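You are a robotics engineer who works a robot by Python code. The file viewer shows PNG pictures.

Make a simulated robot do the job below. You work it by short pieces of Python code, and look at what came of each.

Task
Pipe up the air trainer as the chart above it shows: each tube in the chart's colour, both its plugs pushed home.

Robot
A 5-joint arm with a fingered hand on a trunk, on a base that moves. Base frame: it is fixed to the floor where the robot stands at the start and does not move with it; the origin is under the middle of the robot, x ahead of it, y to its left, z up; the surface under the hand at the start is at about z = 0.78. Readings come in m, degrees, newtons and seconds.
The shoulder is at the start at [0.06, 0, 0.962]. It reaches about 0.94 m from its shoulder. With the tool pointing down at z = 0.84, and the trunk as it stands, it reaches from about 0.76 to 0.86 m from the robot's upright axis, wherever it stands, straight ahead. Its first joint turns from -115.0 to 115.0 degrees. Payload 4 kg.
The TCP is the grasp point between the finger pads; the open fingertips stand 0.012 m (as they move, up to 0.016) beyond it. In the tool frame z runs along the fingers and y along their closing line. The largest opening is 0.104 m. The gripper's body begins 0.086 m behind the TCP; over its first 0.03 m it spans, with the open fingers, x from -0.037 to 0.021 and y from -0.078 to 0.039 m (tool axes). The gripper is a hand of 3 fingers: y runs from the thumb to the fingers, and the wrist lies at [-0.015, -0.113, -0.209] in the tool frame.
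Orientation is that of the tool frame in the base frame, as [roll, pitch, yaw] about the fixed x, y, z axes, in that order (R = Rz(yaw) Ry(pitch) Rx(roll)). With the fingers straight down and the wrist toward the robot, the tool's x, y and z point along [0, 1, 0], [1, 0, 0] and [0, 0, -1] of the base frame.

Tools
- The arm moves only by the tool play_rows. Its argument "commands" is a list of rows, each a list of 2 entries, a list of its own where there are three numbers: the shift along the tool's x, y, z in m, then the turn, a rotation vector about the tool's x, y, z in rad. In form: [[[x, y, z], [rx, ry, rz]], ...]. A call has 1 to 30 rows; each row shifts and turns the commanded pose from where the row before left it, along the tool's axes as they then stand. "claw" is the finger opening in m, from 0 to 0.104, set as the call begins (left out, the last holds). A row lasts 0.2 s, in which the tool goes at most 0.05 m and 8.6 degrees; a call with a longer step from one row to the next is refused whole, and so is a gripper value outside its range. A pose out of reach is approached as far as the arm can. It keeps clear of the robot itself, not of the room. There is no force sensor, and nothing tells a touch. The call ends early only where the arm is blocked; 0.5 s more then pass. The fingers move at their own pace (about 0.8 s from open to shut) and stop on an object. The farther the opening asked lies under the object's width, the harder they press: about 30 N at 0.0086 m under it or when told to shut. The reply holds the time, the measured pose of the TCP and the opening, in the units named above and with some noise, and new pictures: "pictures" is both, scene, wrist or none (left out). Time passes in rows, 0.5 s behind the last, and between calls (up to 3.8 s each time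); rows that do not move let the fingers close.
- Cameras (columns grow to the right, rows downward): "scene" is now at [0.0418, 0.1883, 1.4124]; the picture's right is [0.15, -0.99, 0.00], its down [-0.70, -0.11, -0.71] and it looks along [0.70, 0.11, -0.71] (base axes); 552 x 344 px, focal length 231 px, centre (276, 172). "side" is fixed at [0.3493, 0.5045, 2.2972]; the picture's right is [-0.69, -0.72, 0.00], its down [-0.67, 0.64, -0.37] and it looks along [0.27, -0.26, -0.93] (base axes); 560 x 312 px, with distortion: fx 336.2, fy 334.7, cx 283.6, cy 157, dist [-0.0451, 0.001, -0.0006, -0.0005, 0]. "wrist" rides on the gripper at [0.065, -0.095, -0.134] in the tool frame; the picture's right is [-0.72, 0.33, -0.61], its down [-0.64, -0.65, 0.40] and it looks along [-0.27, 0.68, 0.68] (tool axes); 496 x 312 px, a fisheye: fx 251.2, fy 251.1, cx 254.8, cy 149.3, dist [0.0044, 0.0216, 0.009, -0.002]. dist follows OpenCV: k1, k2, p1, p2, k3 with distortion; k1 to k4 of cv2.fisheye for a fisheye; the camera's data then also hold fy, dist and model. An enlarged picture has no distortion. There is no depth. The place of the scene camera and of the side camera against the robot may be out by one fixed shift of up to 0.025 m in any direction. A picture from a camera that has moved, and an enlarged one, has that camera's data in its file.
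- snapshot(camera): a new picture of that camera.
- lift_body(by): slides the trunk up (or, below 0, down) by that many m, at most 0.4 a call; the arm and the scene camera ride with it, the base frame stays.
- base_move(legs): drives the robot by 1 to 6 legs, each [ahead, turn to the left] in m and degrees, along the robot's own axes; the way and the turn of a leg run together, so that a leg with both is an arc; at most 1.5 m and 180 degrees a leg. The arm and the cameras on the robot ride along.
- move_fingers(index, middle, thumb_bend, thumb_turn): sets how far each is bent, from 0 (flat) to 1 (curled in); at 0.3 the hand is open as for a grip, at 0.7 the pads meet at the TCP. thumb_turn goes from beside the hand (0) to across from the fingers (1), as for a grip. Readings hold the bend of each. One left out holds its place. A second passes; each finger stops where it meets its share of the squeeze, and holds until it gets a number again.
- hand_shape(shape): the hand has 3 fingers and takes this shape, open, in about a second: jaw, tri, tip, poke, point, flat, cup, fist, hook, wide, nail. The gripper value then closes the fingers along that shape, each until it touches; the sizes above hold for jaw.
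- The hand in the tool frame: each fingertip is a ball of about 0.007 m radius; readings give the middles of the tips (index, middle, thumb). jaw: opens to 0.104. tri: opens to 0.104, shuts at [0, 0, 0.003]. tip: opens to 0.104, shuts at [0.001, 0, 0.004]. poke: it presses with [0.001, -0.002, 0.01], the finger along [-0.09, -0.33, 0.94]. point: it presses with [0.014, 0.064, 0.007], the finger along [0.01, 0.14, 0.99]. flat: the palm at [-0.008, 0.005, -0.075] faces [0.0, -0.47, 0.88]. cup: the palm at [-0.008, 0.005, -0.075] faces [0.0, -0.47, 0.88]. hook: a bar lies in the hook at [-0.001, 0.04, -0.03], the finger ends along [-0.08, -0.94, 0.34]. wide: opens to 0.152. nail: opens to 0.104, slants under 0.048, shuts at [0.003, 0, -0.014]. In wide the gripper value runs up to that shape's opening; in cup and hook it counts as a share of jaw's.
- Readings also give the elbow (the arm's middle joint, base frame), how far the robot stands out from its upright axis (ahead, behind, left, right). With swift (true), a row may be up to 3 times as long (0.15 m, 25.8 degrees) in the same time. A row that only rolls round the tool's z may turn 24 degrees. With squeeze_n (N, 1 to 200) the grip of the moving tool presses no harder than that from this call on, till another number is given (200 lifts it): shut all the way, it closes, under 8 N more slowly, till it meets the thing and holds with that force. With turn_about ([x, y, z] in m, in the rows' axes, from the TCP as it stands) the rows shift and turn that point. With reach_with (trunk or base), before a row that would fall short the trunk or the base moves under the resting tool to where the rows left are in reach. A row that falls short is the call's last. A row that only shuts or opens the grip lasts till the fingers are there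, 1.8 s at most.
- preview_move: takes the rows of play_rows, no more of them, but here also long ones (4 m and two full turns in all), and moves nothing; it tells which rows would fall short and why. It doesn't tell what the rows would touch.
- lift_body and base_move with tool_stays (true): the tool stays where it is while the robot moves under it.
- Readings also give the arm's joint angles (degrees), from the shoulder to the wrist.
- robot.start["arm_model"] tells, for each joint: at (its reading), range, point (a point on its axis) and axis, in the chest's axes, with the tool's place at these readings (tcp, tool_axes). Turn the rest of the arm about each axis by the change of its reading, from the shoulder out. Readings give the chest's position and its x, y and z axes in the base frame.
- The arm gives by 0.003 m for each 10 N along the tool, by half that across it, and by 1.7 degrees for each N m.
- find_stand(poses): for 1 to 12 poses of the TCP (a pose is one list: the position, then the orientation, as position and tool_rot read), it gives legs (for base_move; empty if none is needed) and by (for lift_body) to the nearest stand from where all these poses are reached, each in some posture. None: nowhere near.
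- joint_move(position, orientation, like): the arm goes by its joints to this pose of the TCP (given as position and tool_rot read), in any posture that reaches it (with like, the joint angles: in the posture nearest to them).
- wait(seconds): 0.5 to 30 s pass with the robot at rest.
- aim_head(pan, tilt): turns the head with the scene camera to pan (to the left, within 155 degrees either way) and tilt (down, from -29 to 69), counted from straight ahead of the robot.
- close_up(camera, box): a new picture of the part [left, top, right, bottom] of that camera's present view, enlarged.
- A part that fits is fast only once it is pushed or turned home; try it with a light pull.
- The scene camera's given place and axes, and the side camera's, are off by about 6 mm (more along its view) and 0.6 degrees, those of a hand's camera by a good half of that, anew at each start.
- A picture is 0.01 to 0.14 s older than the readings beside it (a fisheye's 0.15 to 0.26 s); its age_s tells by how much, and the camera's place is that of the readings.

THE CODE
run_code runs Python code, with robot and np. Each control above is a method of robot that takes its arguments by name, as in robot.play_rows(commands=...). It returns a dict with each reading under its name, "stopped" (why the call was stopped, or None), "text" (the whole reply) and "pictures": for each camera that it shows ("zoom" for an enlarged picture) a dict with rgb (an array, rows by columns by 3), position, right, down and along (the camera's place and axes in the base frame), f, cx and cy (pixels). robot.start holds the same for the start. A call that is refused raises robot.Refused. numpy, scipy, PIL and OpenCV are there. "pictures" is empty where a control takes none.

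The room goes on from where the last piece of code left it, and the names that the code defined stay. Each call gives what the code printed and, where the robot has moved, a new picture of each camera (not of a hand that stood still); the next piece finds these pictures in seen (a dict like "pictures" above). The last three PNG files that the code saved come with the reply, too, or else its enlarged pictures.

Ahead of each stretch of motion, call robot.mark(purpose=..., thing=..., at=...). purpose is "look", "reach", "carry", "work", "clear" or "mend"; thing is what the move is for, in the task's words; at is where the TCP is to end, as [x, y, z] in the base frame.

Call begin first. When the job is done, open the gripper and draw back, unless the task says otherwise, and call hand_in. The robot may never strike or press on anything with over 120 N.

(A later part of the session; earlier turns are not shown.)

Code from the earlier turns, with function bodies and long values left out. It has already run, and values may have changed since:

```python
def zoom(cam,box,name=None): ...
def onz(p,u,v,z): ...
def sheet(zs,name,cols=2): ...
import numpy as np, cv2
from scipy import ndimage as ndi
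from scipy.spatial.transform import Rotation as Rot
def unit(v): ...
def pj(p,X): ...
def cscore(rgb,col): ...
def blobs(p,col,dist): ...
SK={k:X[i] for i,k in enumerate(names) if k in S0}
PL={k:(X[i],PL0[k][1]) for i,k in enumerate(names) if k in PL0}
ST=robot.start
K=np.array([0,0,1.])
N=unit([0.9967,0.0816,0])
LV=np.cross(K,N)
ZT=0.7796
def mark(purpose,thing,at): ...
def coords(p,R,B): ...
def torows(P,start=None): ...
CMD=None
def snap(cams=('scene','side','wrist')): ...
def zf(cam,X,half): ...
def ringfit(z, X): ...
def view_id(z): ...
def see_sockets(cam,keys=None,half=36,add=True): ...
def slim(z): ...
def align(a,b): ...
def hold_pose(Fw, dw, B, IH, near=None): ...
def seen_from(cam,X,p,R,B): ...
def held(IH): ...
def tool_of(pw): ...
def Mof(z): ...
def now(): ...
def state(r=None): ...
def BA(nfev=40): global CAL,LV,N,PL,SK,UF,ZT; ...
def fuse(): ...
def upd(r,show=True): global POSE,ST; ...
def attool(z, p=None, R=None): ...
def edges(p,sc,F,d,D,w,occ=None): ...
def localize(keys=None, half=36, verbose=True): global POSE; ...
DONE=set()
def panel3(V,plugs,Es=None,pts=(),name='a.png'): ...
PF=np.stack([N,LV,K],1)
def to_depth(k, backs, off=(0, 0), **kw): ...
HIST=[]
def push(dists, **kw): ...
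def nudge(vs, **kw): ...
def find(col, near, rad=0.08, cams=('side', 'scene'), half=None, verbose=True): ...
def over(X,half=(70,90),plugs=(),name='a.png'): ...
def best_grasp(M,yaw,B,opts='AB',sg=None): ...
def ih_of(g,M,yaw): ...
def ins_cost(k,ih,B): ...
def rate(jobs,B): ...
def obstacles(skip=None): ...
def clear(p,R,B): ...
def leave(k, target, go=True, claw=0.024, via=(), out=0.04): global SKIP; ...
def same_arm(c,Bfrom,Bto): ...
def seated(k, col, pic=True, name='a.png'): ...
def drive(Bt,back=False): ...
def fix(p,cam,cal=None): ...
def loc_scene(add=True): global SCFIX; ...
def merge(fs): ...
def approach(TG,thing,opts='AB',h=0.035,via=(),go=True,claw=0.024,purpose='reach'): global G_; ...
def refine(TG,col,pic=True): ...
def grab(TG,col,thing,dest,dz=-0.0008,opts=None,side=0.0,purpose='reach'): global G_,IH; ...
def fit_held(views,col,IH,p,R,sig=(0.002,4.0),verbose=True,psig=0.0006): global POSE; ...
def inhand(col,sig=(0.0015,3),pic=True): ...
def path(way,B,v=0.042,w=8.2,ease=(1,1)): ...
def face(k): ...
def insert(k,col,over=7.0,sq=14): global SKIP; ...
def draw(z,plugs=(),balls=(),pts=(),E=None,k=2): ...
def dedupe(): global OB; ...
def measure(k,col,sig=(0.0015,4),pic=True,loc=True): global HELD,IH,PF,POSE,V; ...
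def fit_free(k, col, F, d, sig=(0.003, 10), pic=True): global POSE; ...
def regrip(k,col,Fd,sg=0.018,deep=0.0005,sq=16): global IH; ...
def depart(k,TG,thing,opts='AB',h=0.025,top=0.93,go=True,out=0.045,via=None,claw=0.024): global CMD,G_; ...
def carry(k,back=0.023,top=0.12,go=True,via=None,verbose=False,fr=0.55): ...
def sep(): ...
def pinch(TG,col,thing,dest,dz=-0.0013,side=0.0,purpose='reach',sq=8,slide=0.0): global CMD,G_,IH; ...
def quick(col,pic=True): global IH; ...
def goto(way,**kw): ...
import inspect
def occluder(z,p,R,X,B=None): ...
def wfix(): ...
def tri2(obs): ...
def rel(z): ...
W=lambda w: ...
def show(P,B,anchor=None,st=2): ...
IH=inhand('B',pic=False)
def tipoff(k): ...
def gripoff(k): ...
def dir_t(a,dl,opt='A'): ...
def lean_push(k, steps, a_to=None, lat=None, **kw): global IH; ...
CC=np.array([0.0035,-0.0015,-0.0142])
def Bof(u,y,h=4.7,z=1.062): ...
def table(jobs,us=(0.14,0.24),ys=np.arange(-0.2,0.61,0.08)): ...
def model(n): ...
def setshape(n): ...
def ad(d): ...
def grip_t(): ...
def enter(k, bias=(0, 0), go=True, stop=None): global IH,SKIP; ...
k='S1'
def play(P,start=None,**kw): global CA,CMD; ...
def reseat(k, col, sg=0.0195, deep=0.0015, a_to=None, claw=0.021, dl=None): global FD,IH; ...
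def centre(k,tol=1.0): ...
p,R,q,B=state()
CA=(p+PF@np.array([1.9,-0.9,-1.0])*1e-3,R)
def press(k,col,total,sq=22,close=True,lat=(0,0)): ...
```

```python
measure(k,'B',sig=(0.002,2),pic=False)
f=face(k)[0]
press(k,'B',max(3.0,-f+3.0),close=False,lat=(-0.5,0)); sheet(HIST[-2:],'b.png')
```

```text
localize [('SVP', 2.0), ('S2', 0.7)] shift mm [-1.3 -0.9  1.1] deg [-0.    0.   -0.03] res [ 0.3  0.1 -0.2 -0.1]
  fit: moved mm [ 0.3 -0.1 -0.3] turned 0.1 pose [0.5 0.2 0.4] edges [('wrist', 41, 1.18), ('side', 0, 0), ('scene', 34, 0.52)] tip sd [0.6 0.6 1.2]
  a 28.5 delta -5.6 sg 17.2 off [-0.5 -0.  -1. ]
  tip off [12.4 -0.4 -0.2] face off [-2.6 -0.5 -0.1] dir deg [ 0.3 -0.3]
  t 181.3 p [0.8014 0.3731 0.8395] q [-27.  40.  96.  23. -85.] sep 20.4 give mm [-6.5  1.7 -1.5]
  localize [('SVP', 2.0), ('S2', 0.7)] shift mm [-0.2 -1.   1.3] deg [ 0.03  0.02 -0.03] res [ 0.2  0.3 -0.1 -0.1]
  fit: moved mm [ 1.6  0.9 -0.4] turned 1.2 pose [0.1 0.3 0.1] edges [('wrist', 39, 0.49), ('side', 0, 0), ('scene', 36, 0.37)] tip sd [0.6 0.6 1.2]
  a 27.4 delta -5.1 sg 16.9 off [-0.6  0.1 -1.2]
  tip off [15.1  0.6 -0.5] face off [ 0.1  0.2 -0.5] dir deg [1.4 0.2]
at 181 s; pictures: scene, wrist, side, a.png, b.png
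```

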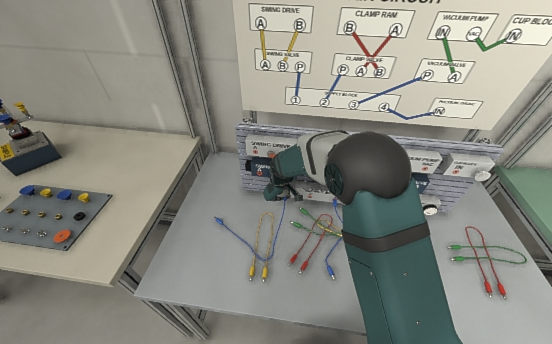

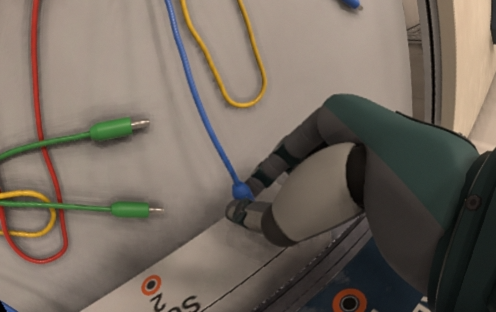

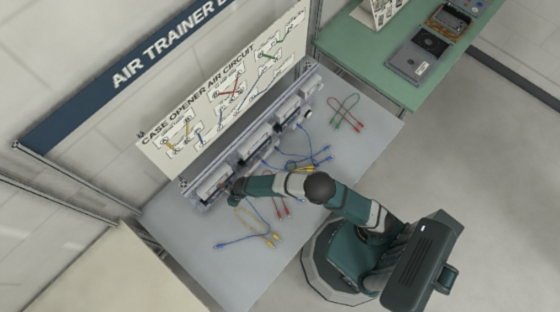

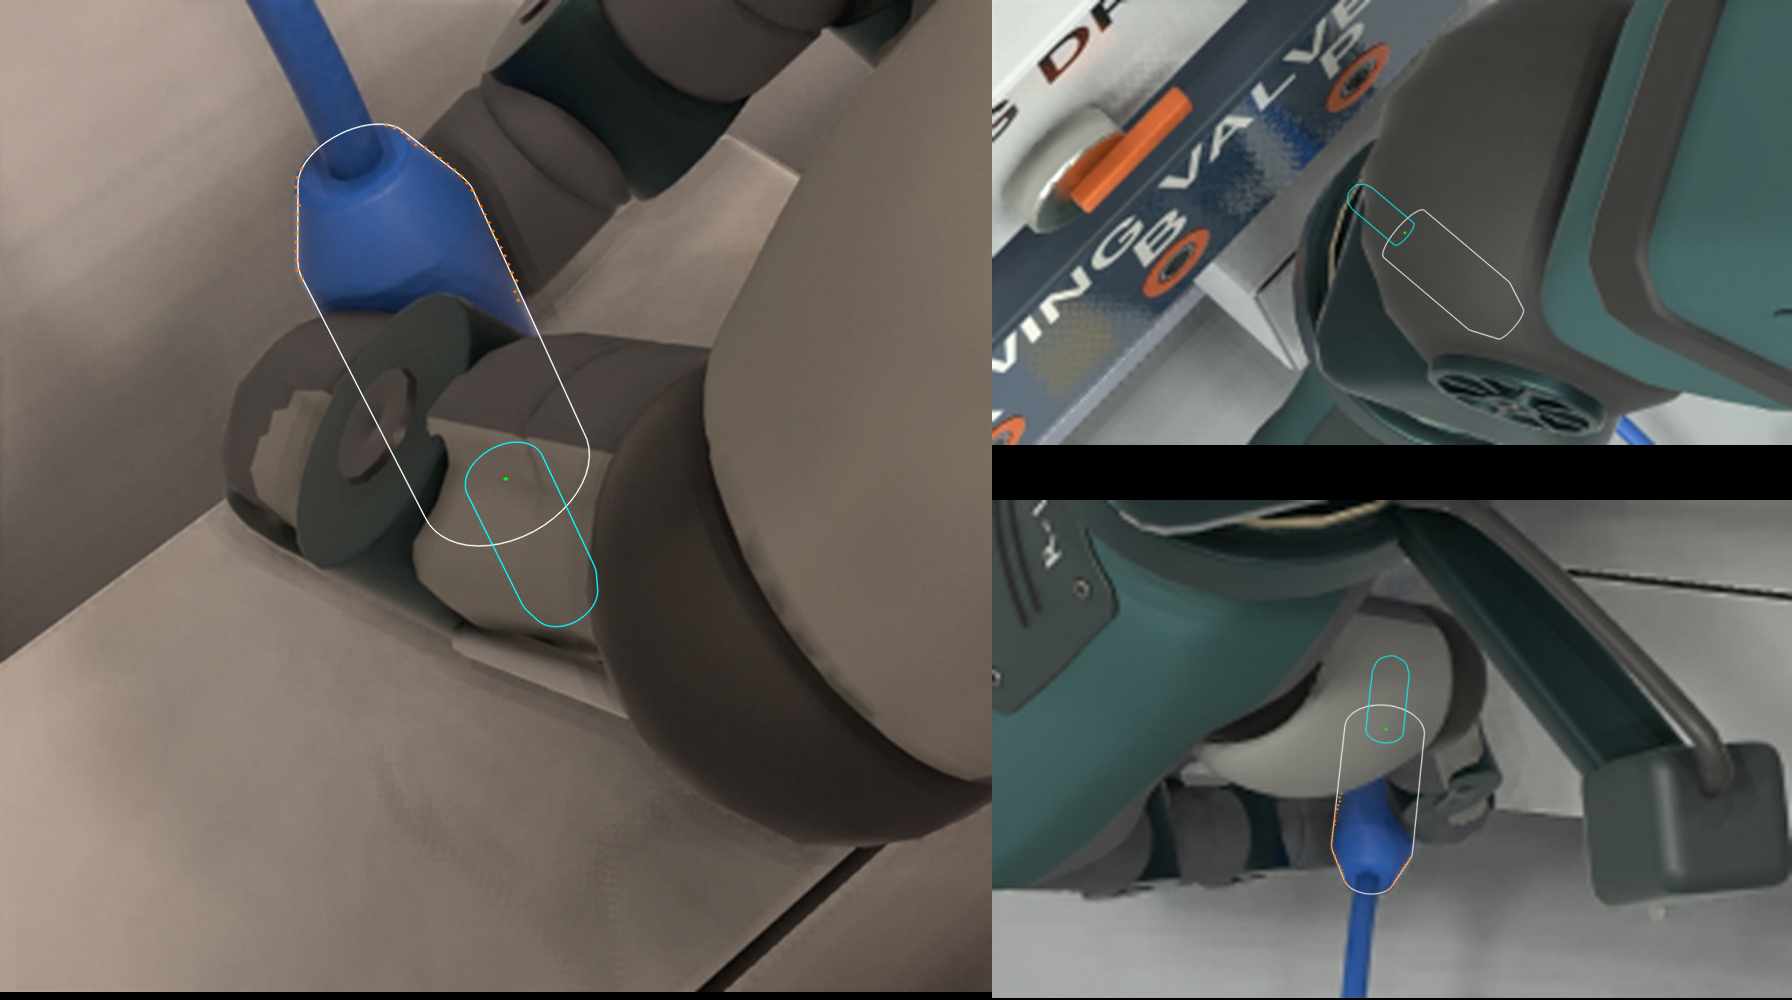

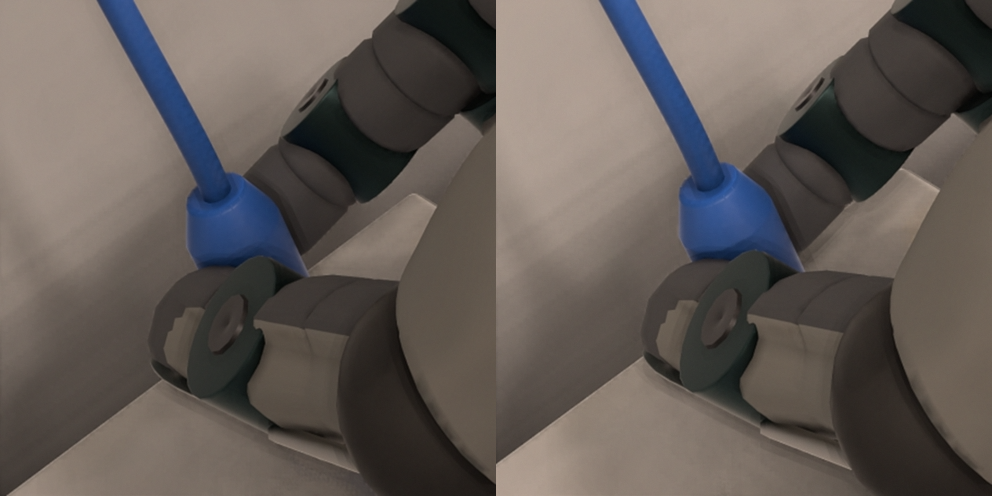

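```python
def tug(k,col,back=None):
    p=state()[0]; g=-(p-CA[0])@N*1000; back=back or max(8,g+5.5); nudge([[-back/3,0,0]]*3); wfix(); measure(k,col,sig=(0.002,2),pic=False)
    if face(k)[0]>-1.3: DONE.add(k); print('  holds',k)
    else: print('  CAME OUT?')
tug(k,'B')
fs=find('B',np.array([0.665,0.575,0.788]),0.06,cams=('side','scene')); TG=merge(fs); PL['B1b']=TG
p,R,q,B=state()
for o in 'AB':
    g=best_grasp(*TG,B,o); c,q=ins_cost('SVP',ih_of(g,*TG),B); print(o,g[0],g[2].round(0),np.degrees(g[5]).round(0),np.round(clear(g[3],g[4],B)[:2],3),c,np.degrees(q).round(0))
sheet([draw(zf('side',np.array([0.64,0.45,0.79]),50),k=2)],'a.png',1)
```

```text
t 182.2 p [0.7987 0.3722 0.8401] q [-27.  39.  98.  22. -85.] sep 21.3 give mm [ 2.8  1.  -0.7]
  localize [('SVP', 2.0), ('S2', 0.7)] shift mm [ 0.2 -0.7  0.9] deg [ 0.02  0.01 -0.01] res [ 0.   0.2 -0.  -0. ]
  fit: moved mm [-1.9 -0.7 -0.2] turned 0.3 pose [0.2 0.  0.1] edges [('wrist', 40, 0.41), ('side', 0, 0), ('scene', 32, 0.56)] tip sd [0.6 0.7 1.2]
  a 27.7 delta -5.1 sg 17.1 off [-0.5  0.  -0.9]
  tip off [14.4 -0.1  1.1] face off [-0.5 -0.4  1. ] dir deg [1.3 0.5]
  holds S1
  found B side [0.6804 0.5857 0.788 ] yaw 61.9 good edges 100
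  found B scene [0.6805 0.5857 0.788 ] yaw 61.9 good edges 108
A 70.94917095970092 [ 44. -11. -50.] [-49.  46. 107. -20. -67.] [0.003 0.12 ] 0.0 [-23.  23. 116. -11. -22.]
B 20.33090383746605 [48.  3. 29.] [-43.  50. 113. -39.  64.] [0.007 0.081] 0.0012235428360711312 [-20.  28. 128. -35. 124.]
at 182 s; pictures: scene, wrist, side, a.png
```

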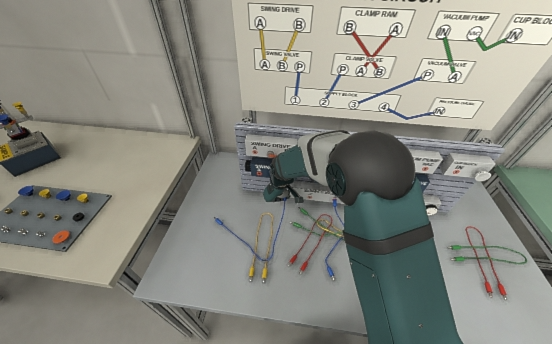

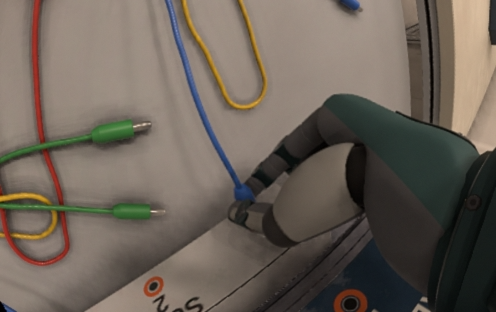

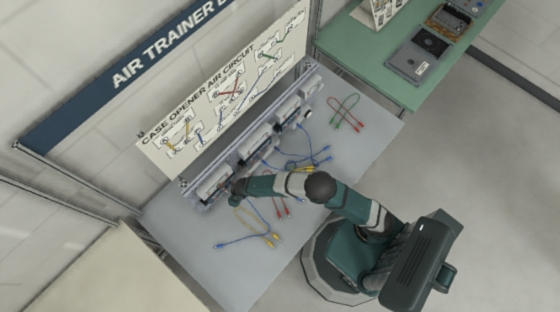

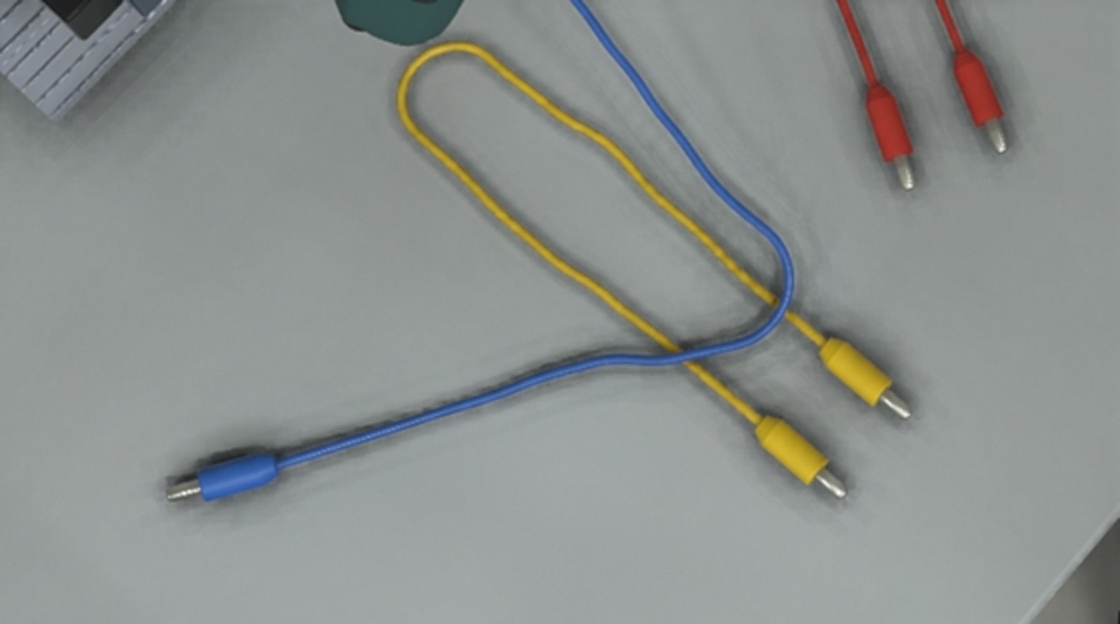

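```python
snap(); X0=np.array([0.695,0.19,0.79])
ZS=zf('side',X0,20); ZC=zf('scene',X0,34); 
try: ZW=attool(zf('wrist',X0+[0.01,0.03,0],60))
except Exception as e: print(e); ZW=None
sheet([draw(ZS,pts=[X0],k=3)],'a.png',1); sheet([draw(ZC,pts=[X0],k=3)],'b.png',1)
if ZW: sheet([draw(ZW,pts=[X0],k=2)],'c.png',1)
```

```text
at 182 s; pictures: a.png, b.png, c.png
```

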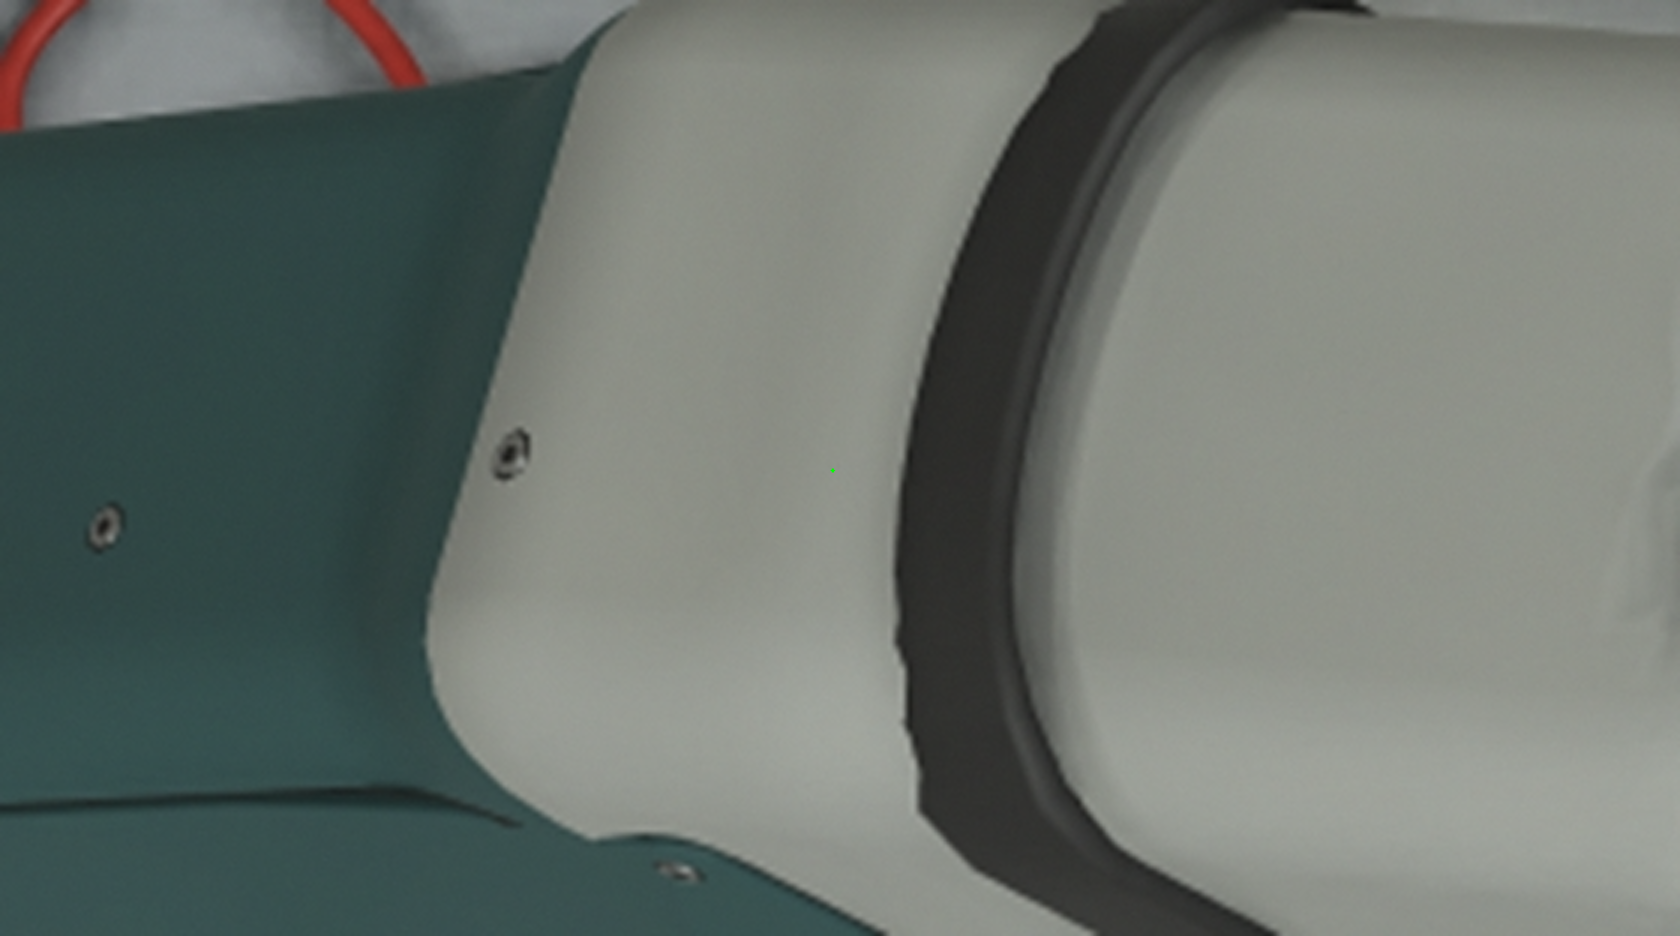

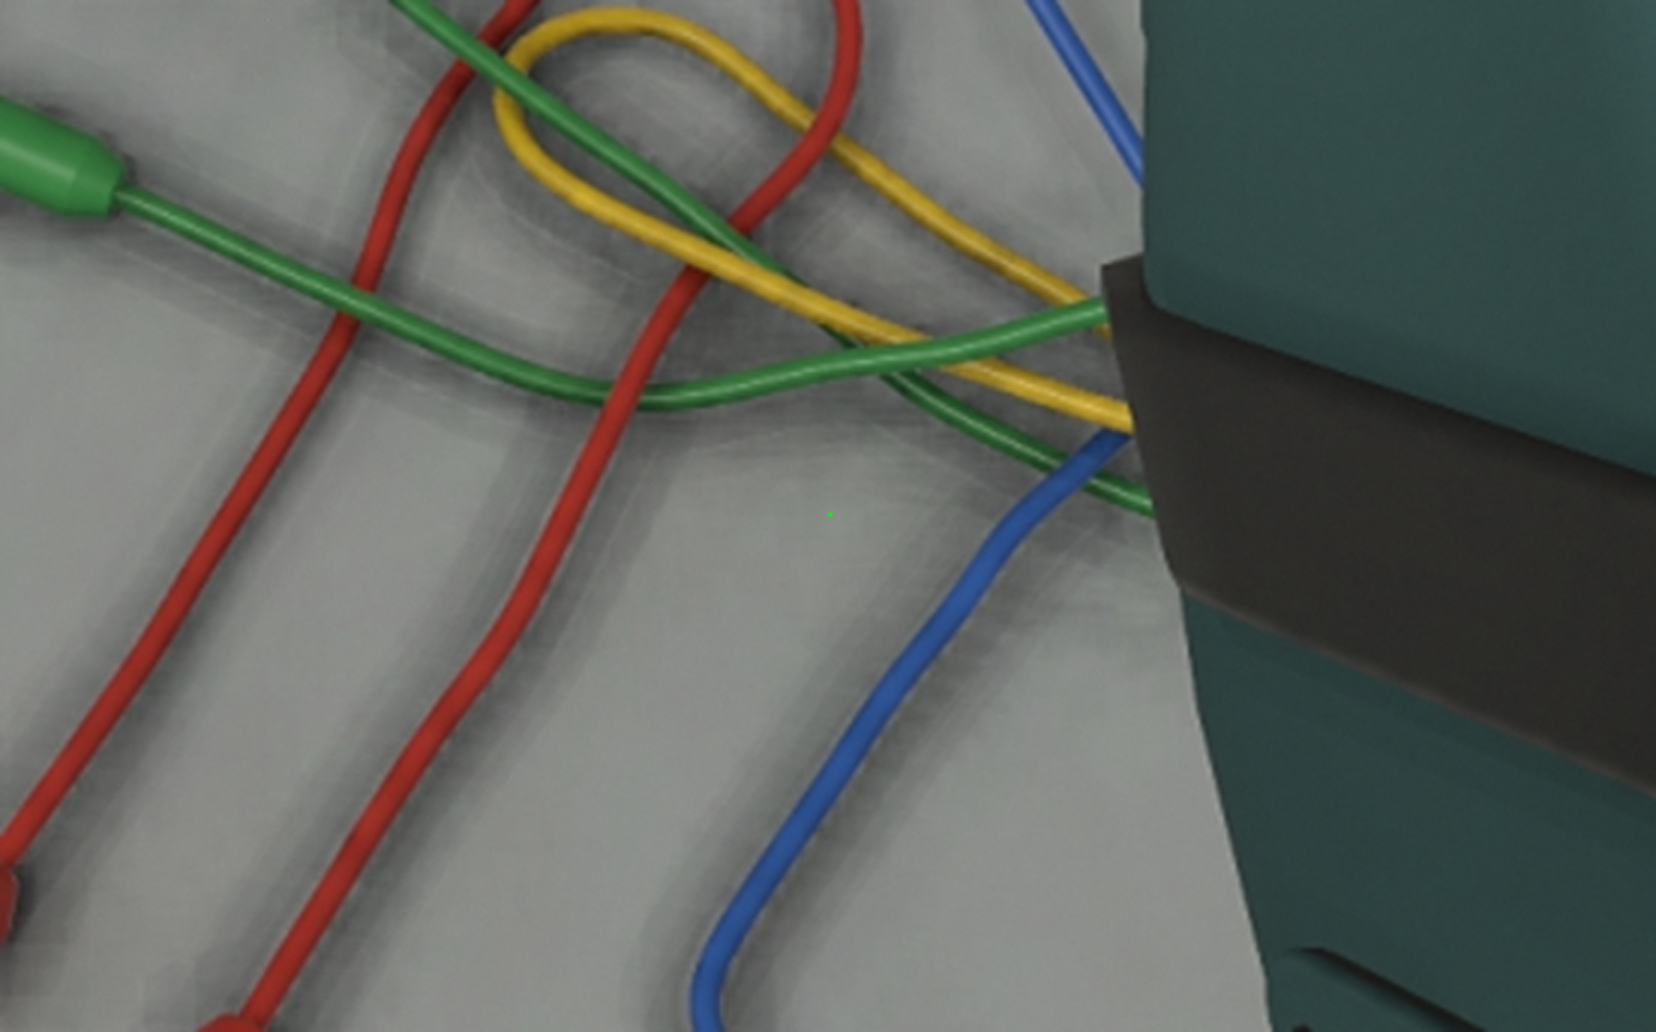

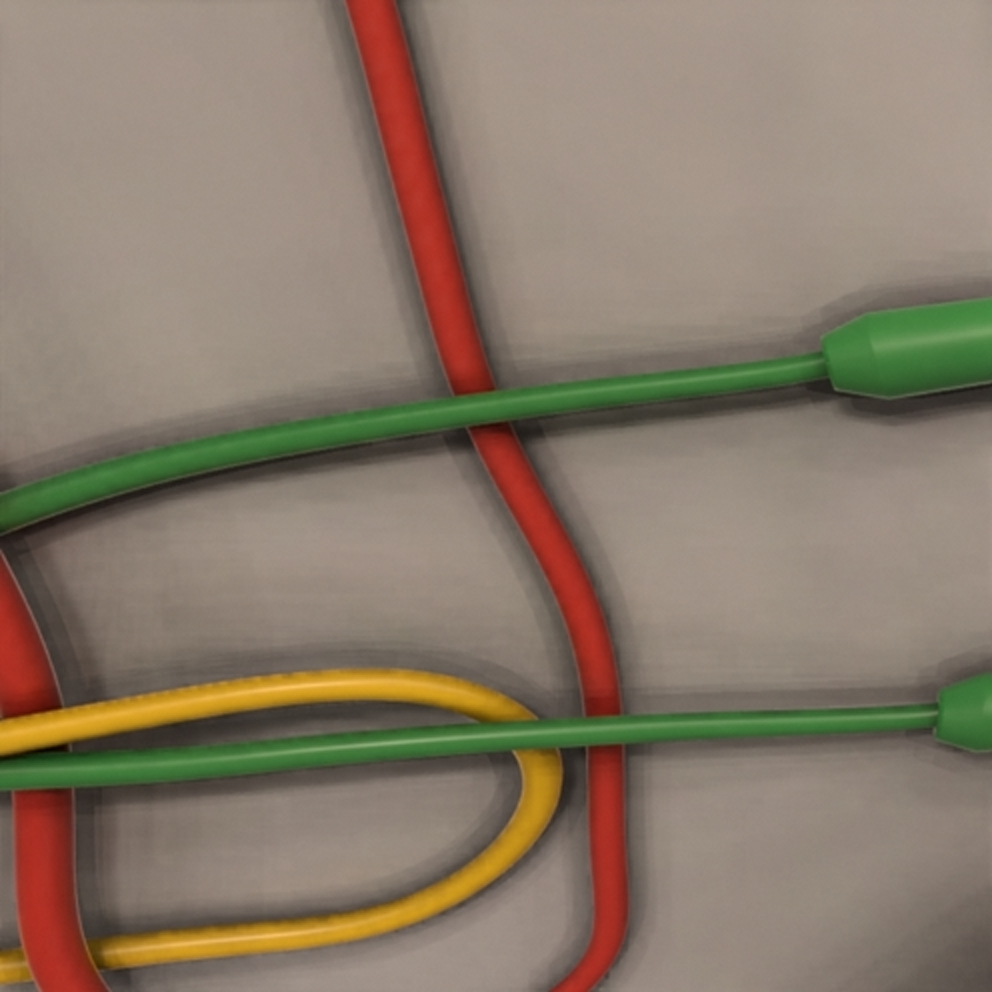

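```python
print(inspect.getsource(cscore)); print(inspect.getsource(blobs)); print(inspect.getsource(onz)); print(ZT)
from scipy import ndimage as ndi
def cmask(z,col):
    hsv=cv2.cvtColor(z['rgb'],cv2.COLOR_RGB2HSV).astype(int); h,s=hsv[...,0],hsv[...,1]
    return (s>110)&{'Y':(h>15)&(h<35),'G':(h>45)&(h<85),'B':(h>95)&(h<125),'R':(h<8)|(h>170)}[col]
def curve3(z1,z2,col,step=14,zs=np.arange(0.779,0.84,0.0004)):
    d1=ndi.gaussian_filter(ndi.distance_transform_edt(cmask(z1,col)),1.0); d2=ndi.gaussian_filter(ndi.distance_transform_edt(cmask(z2,col)),1.0)
    rid=((d1>=np.roll(d1,1,0))&(d1>=np.roll(d1,-1,0))|(d1>=np.roll(d1,1,1))&(d1>=np.roll(d1,-1,1)))&(d1>2.0)
    pts=np.argwhere(rid); pts=pts[np.argsort(-d1[rid])]; keep=[]
    for q in pts:
        if all(np.hypot(*(q-k))>step for k in keep): keep.append(q)
    out=[]
    for v,u in keep:
        X=np.array([onz(z1,u+.5,v+.5,zz) for zz in zs]); uv=pj(z2,X); s=ndi.map_coordinates(d2,[uv[:,1]-.5,uv[:,0]-.5],order=1)
        pk=[i for i in range(1,len(s)-1) if s[i]>2.5 and s[i]>=s[i-1] and s[i]>s[i+1]]
        if pk: out.append((u,v,[X[i] for i in pk]))
    return out
for col in 'YG':
    for u,v,Xs in sorted(curve3(ZC,ZW,col),key=lambda o:o[0]): print(col,u*3,v*3,[(x[:2].round(3).tolist(),round((x[2]-ZT)*1000,1)) for x in Xs[:3]])
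```

```text
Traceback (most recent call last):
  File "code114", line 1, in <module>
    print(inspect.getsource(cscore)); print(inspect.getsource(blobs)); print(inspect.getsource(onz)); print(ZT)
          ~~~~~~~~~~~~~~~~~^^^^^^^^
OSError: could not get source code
at 182 s; pictures: none, as the robot has not moved
```

```python
from scipy import ndimage as ndi
def cmask(z,col):
    hsv=cv2.cvtColor(z['rgb'],cv2.COLOR_RGB2HSV).astype(int); h,s=hsv[...,0],hsv[...,1]
    return (s>110)&{'Y':(h>15)&(h<35),'G':(h>45)&(h<85),'B':(h>95)&(h<125),'R':(h<8)|(h>170)}[col]
def curve3(z1,z2,col,step=14,zs=np.arange(0.779,0.84,0.0004)):
    d1=ndi.gaussian_filter(ndi.distance_transform_edt(cmask(z1,col)),1.0); d2=ndi.gaussian_filter(ndi.distance_transform_edt(cmask(z2,col)),1.0)
    rid=((d1>=np.roll(d1,1,0))&(d1>=np.roll(d1,-1,0))|(d1>=np.roll(d1,1,1))&(d1>=np.roll(d1,-1,1)))&(d1>2.0)
    pts=np.argwhere(rid); pts=pts[np.argsort(-d1[rid])]; keep=[]
    for q in pts:
        if all(np.hypot(*(q-k))>step for k in keep): keep.append(q)
    out=[]
    for v,u in keep:
        A,Bq=onz(z1,u+.5,v+.5,zs[0]),onz(z1,u+.5,v+.5,zs[-1]); X=A+(Bq-A)*np.linspace(0,1,len(zs))[:,None]; uv=pj(z2,X); s=ndi.map_coordinates(d2,[uv[:,1]-.5,uv[:,0]-.5],order=1)
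        pk=[i for i in range(1,len(s)-1) if s[i]>2.5 and s[i]>=s[i-1] and s[i]>s[i+1]]
        if pk: out.append((u,v,[X[i] for i in pk]))
    return out
for col in 'YG':
    for u,v,Xs in sorted(curve3(ZC,ZW,col),key=lambda o:o[0]): print(col,u*3,v*3,[(x[:2].round(3).tolist(),round(float(x[2]-ZT)*1000,1)) for x in Xs[:3]])
```

```text
Y 510 123 [([0.748, 0.24], 9.0), ([0.744, 0.24], 15.0), ([0.741, 0.24], 19.4)]
Y 528 48 [([0.765, 0.238], 3.8)]
Y 537 159 [([0.749, 0.234], 0.2), ([0.747, 0.235], 2.6), ([0.744, 0.235], 6.6)]
Y 573 189 [([0.741, 0.229], 5.8)]
Y 573 24 [([0.772, 0.231], 2.2)]
Y 618 18 [([0.775, 0.225], 1.8)]
Y 648 228 [([0.735, 0.218], 8.2)]
Y 669 27 [([0.777, 0.217], -0.2), ([0.769, 0.218], 11.0), ([0.768, 0.218], 12.6)]
Y 687 246 [([0.733, 0.212], 8.6)]
Y 708 45 [([0.776, 0.21], -2.6), ([0.775, 0.211], -1.0), ([0.774, 0.211], 1.0)]
Y 726 264 [([0.733, 0.206], 5.8)]
Y 744 72 [([0.771, 0.205], -0.2), ([0.769, 0.206], 3.4), ([0.766, 0.206], 6.6)]
Y 777 99 [([0.768, 0.2], -0.6), ([0.766, 0.2], 1.4), ([0.764, 0.201], 4.6)]
Y 870 168 [([0.76, 0.185], -2.2)]
G 0 120 [([0.733, 0.314], 7.4), ([0.722, 0.313], 23.0)]
G 21 177 [([0.725, 0.309], 5.4)]
G 54 141 [([0.73, 0.305], 8.2), ([0.72, 0.305], 23.8)]
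G 96 177 [([0.724, 0.298], 10.2)]
G 534 93 [([0.759, 0.236], 2.2)]
at 182 s; pictures: none, as the robot has not moved
```

```python
table([('B1b','SVP'),('B2b','VVP'),('B3a','S2'),('B3b','S2')],us=(0.16,0.20,0.24),ys=np.arange(0.32,0.47,0.03))
z=zoom('side',[150,200,400,312]); sheet([draw(z,k=2)],'a.png',1)
z=zoom('scene',[100,240,300,344]); sheet([draw(z,k=2)],'b.png',1)
for u,y in((0.2,0.38),(0.2,0.41),(0.22,0.38)): print(Bof(u,y)[:2],np.linalg.norm(Bof(u,y)[:2]-[0.42,0.705]))
```

```text
0.32    0.35    0.38    0.41    0.44
B1b  SVP  u=0.16  B 2/0   B 1/0   B 1/0   B 0/0   B 0/0  
B1b  SVP  u=0.20  B 3/0   B 2/0   B 1/0   B 0/0   B 0/0  
B1b  SVP  u=0.24  B 4/0   B 3/0   B 3/0   B 3/0   B 3/0  
B2b  VVP  u=0.16  B12/0   B 9/0   B 7/0   B 6/0   B 7/0  
B2b  VVP  u=0.20  B11/0   B 8/0   B 7/0   B 5/0   B 5/0  
B2b  VVP  u=0.24  B10/0   B 7/0   B 6/0   B 5/0   B 4/0  
B3a  S2   u=0.16  A 4/0   A 3/0   A 3/0   A 2/0   A 2/0  
B3a  S2   u=0.20  A 3/0   A 2/0   A 2/0   A 1/0   A 1/0  
B3a  S2   u=0.24  A 2/0   A 1/0   A 1/0   A 1/0   A 0/0  
B3b  S2   u=0.16  A 5/0   A 4/0   A 3/0   A 3/0   A 2/0  
B3b  S2   u=0.20  A 4/0   A 3/0   A 2/0   A 2/0   A 1/0  
B3b  S2   u=0.24  A 3/0   A 2/0   A 1/0   A 1/0   A 1/0  
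[0.1696 0.38  ] 0.41029363635289023
[0.1671 0.41  ] 0.388557136873402
[0.1896 0.38  ] 0.3983626490500295
at 182 s; pictures: a.png, b.png
```

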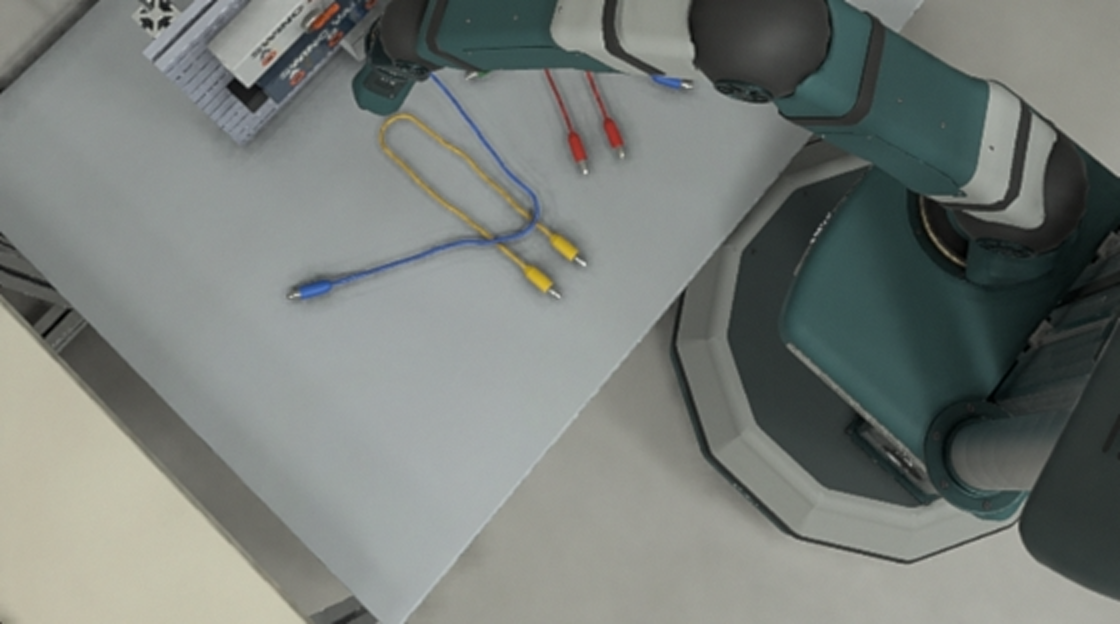

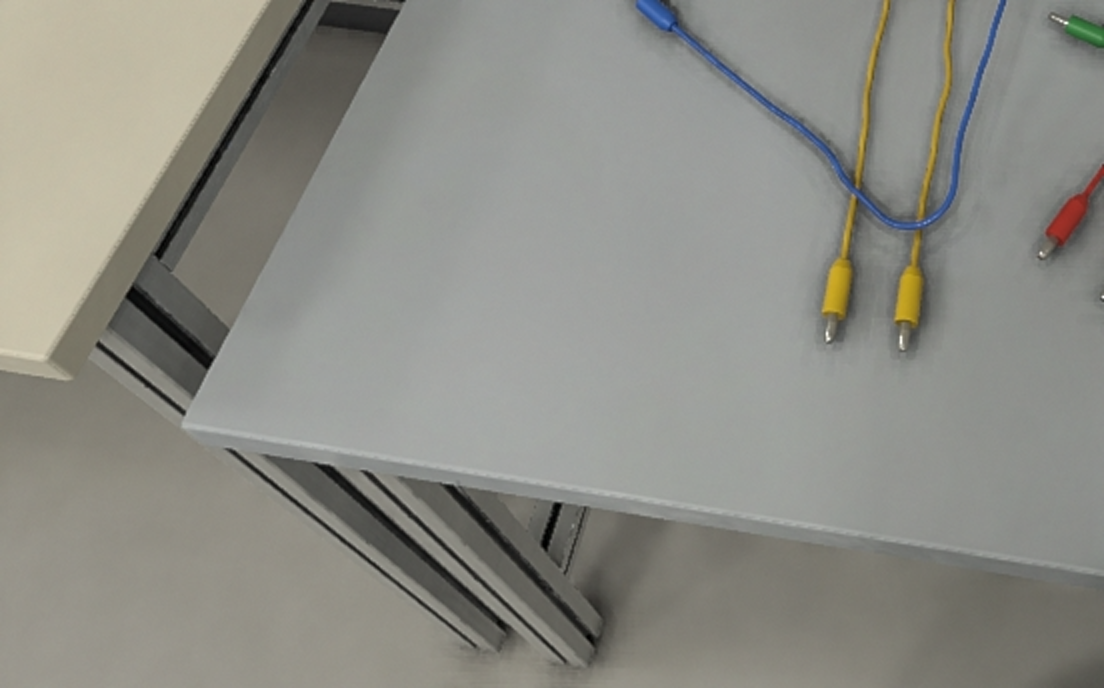

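```python
def move_on(k,BT,TG,thing,opts,shape=None,dpos=(-0.03,-0.01,0.15),via=None):
    p,R,q,B=state(); old=ST['shape']; model(shape or old); g=best_grasp(*TG,BT,opts); model(old)
    cg=coords(g[3],g[4],BT); ct=same_arm(cg+np.r_[dpos,0,0],BT,B); print(g[:3],ct[:3],np.degrees(ct[3:]))
    c0=coords(p,R,B); u=unit(-R[:,2]-0.3*N); m1=c0+np.r_[u*0.045,0,0]; m2=m1*.6+ct*.4; m2[2]=max(0.93,m1[2]+0.01); m2[3:]=c0[3:]*.75+ct[3:]*.25
    leave(k,ct,go=True,via=via or [m2],out=0.045,claw=0.023)
    mark('reach',thing,g[3])
    if shape: setshape(shape)
    drive(BT); loc_scene(); snap()
BT=Bof(0.205,0.41)
move_on('S1',BT,PL['B1b'],'third blue tube, second plug','B')
seated('S1','B',name='b.png')
sheet([draw(zf('scene',np.array([0.68,0.12,0.79]),50),k=3)],'a.png',1)
```

```text
(np.float64(0.6036483391946044), 'B', array([40.3551,  0.2952,  3.0787])) [0.7043 0.2531 0.9405] [127.7112  54.9361]
rows 24 min table 0.047 panel 0.010 far 0.000 qmin [-30.   6.  98. -27. -85.] qmax [-11.  39. 148.  24.  55.]
every row is in reach
  t 188.1 p [0.7064 0.2536 0.9393] q [-11.   7. 147. -25.  52.] sep 37.5 give mm [ 5.3  0.8 -0.7]
legs [[0.0, 95.654], [0.316, 0.0], [0.0, -94.945]]
t 198.2 stop None p [0.6529 0.5605 0.9395] w 0.0231 q [-11.2   6.6 146.8 -24.6  51.7] tips [0.0003, 0.0183, 0.0049] [-0.0005, -0.0191, 0.0026] bend [0.6, 0.93, 0.6, 1.0]
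base [0.1703, 0.4079, 3.3] [0.1709, 0.4095, 1.0615] 3.296475366859643
  scene fix [ 0.2 -0.   0.1 -0.2  0.  -0.6] 9 rms 0.26
  seated S1 [('side', [-0.2, -0.6], 61), ('scene', [-0.4, -0.4], 56)]
at 198 s; pictures: scene, wrist, side, a.png
```

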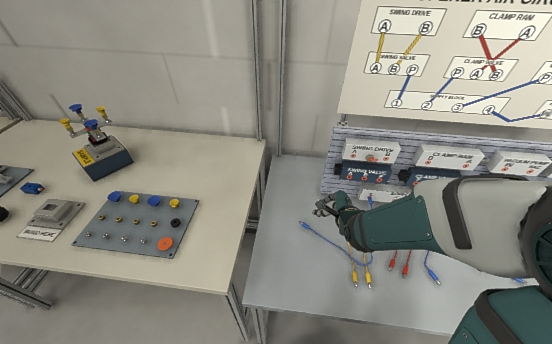

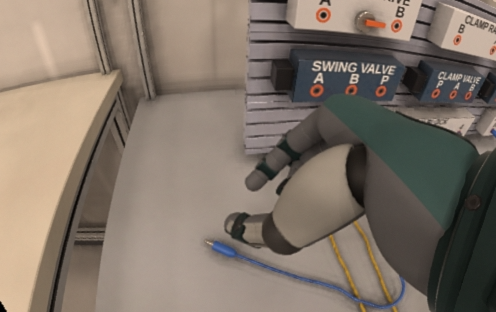

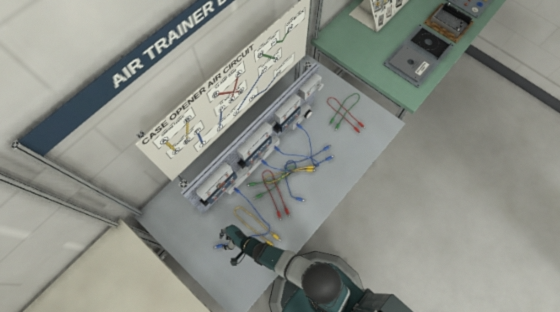

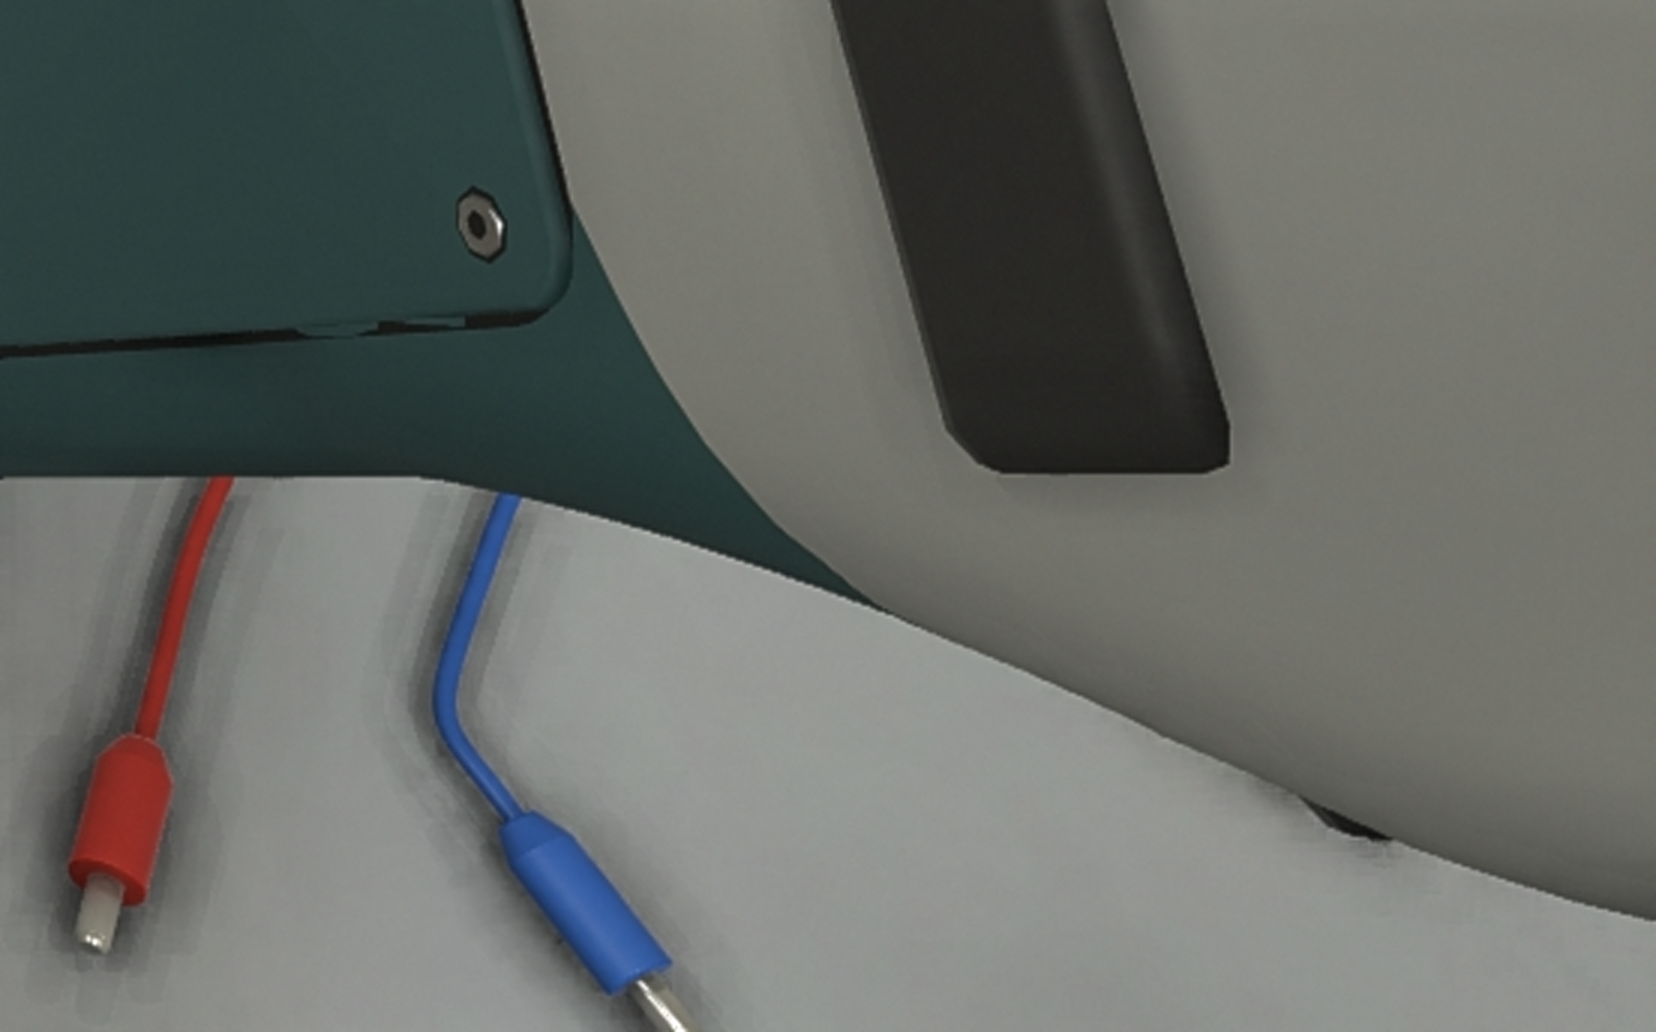

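```python
TG=merge(find('B',PL['B1b'][0],0.02,cams=('side','scene'))); print(TG)
approach(TG,'third blue tube, second plug','B',h=0.03); TG=refine(TG,'B')
```

```text
found B side [0.6804 0.5858 0.788 ] yaw 62.1 good edges 88
  found B scene [0.6804 0.5858 0.788 ] yaw 61.7 good edges 99
(array([0.6804, 0.5858, 0.788 ]), np.float64(1.0801292763029444))
  grasp B 0.6 [40.4  0.3  3.3] [-13.  41. 138. -51.  55.] [0.007 0.095]
rows 5 min table 0.037 panel 0.095 far 0.000 qmin [-13.  10. 140. -47.  52.] qmax [-11.  35. 146. -28.  55.]
every row is in reach
  t 199.5 p [0.6782 0.5804 0.8208] q [-13.  34. 140. -46.  55.] sep 37.5 give mm [-0.6 -0.3  0. ]
  refine mm [-1.5  0.1 -0.6] deg 0.6 edges 16 res 1.15
at 200 s; pictures: scene, wrist, side, a.png
```

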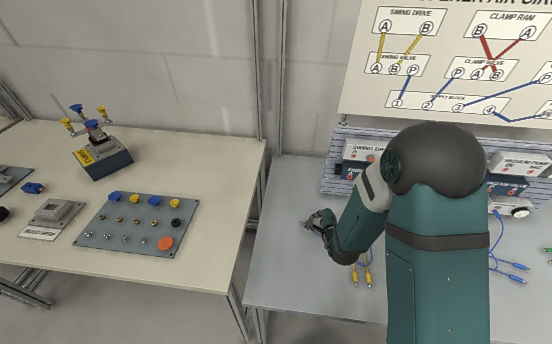

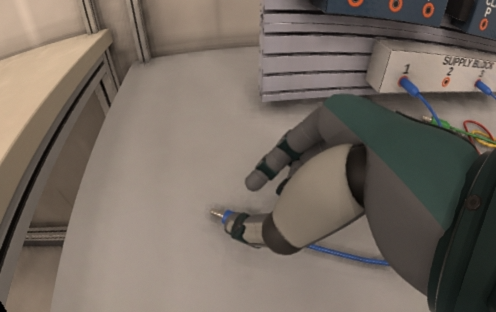

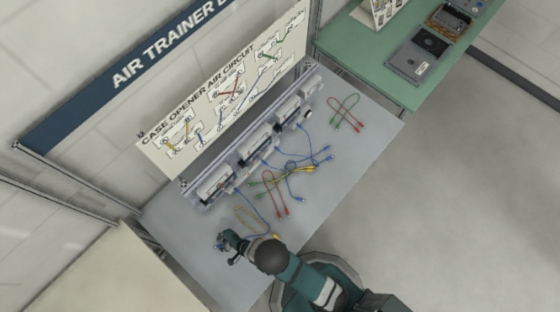

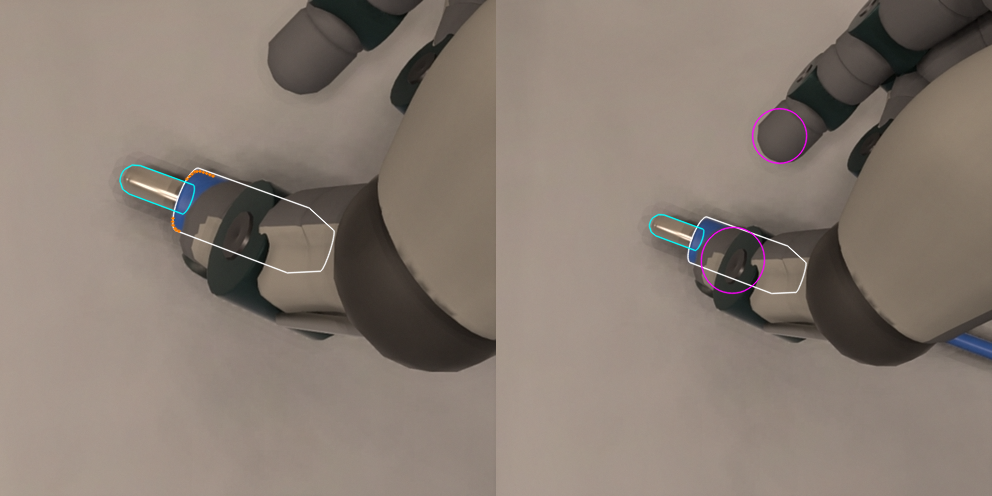

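```python
k='SVP'; ok=pinch(TG,'B','third blue tube, second plug',k,dz=0.0,sq=8)
P=carry(k,back=0.024,top=0.10,go=False,verbose=True)
```

```text
rows 4 min table 0.006 panel 0.096 far 0.000 qmin [-13.  36. 138. -51.  55.] qmax [-13.  41. 140. -47.  55.]
every row is in reach
  t 200.8 p [0.6782 0.5804 0.7922] q [-13.  41. 138. -52.  55.] sep 37.5 give mm [ 0.8 -0.5  2.1]
t 202.3 stop None p [0.6775 0.5805 0.7917] w 0.0082 q [-12.7  40.8 138.3 -51.8  55. ] tips [0.0013, 0.01, 0.0037] [0.0004, -0.0119, 0.003] bend [0.67, 0.96, 0.67, 1.0]
  fit: moved mm [0.3 0.  0.8] turned 2.3 pose [ 0.  -0.5  0.5] edges [('wrist', 73, 0.59), ('side', 70, 0.88), ('scene', 8, 0.16)] tip sd [0.3 0.2 0.7]
  a 42.9 delta 2.2 sg 18.6 off [-1.8  0.   2. ]
  t 204.1 p [0.6784 0.5809 0.8115] q [-13.  36. 139. -48.  55.] sep 23.1 give mm [ 1.1  0.  -0.6]
  sep 23.1
  fit: moved mm [-1.3  0.6  1.4] turned 1.6 pose [ 0.5 -0.4 -0. ] edges [('wrist', 74, 0.36), ('side', 62, 0.86), ('scene', 0, 0)] tip sd [0.4 0.3 1.5]
  a 43.5 delta 0.8 sg 18.7 off [-3.1  0.   3.3]
rows 14 min table 0.037 panel 0.043 far 0.000 qmin [-13.  11. 124. -47.  55.] qmax [ 13.  34. 142.   4. 103.]
every row is in reach
[0.6773 0.5808 0.8211] [-13.  34. 140. -47.  55.] [0.037 0.096] [ 0.43  0.9  -0.06]
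[0.6773 0.5808 0.8503] [-13.  28. 141. -41.  56.] [0.067 0.096] [ 0.44  0.9  -0.05]
[0.6853 0.5511 0.8902] [ -9.  19. 142. -29.  66.] [0.108 0.093] [ 0.59  0.81 -0.  ]
[0.6992 0.4994 0.9035] [ -2.  16. 141. -21.  76.] [0.117 0.088] [0.76 0.65 0.03]
[0.7122 0.4459 0.9198] [  4.  13. 138. -12.  86.] [0.13  0.086] [0.89 0.45 0.03]
[0.7217 0.3876 0.938 ] [ 10.  11. 135.  -3.  95.] [0.145 0.085] [0.98 0.22 0.02]
[0.7589 0.3574 0.9432] [ 13.  16. 126.   3. 102.] [0.148 0.057] [ 1.    0.08 -0.  ]
at 204 s; pictures: scene, wrist, side, a.png, b.png
```

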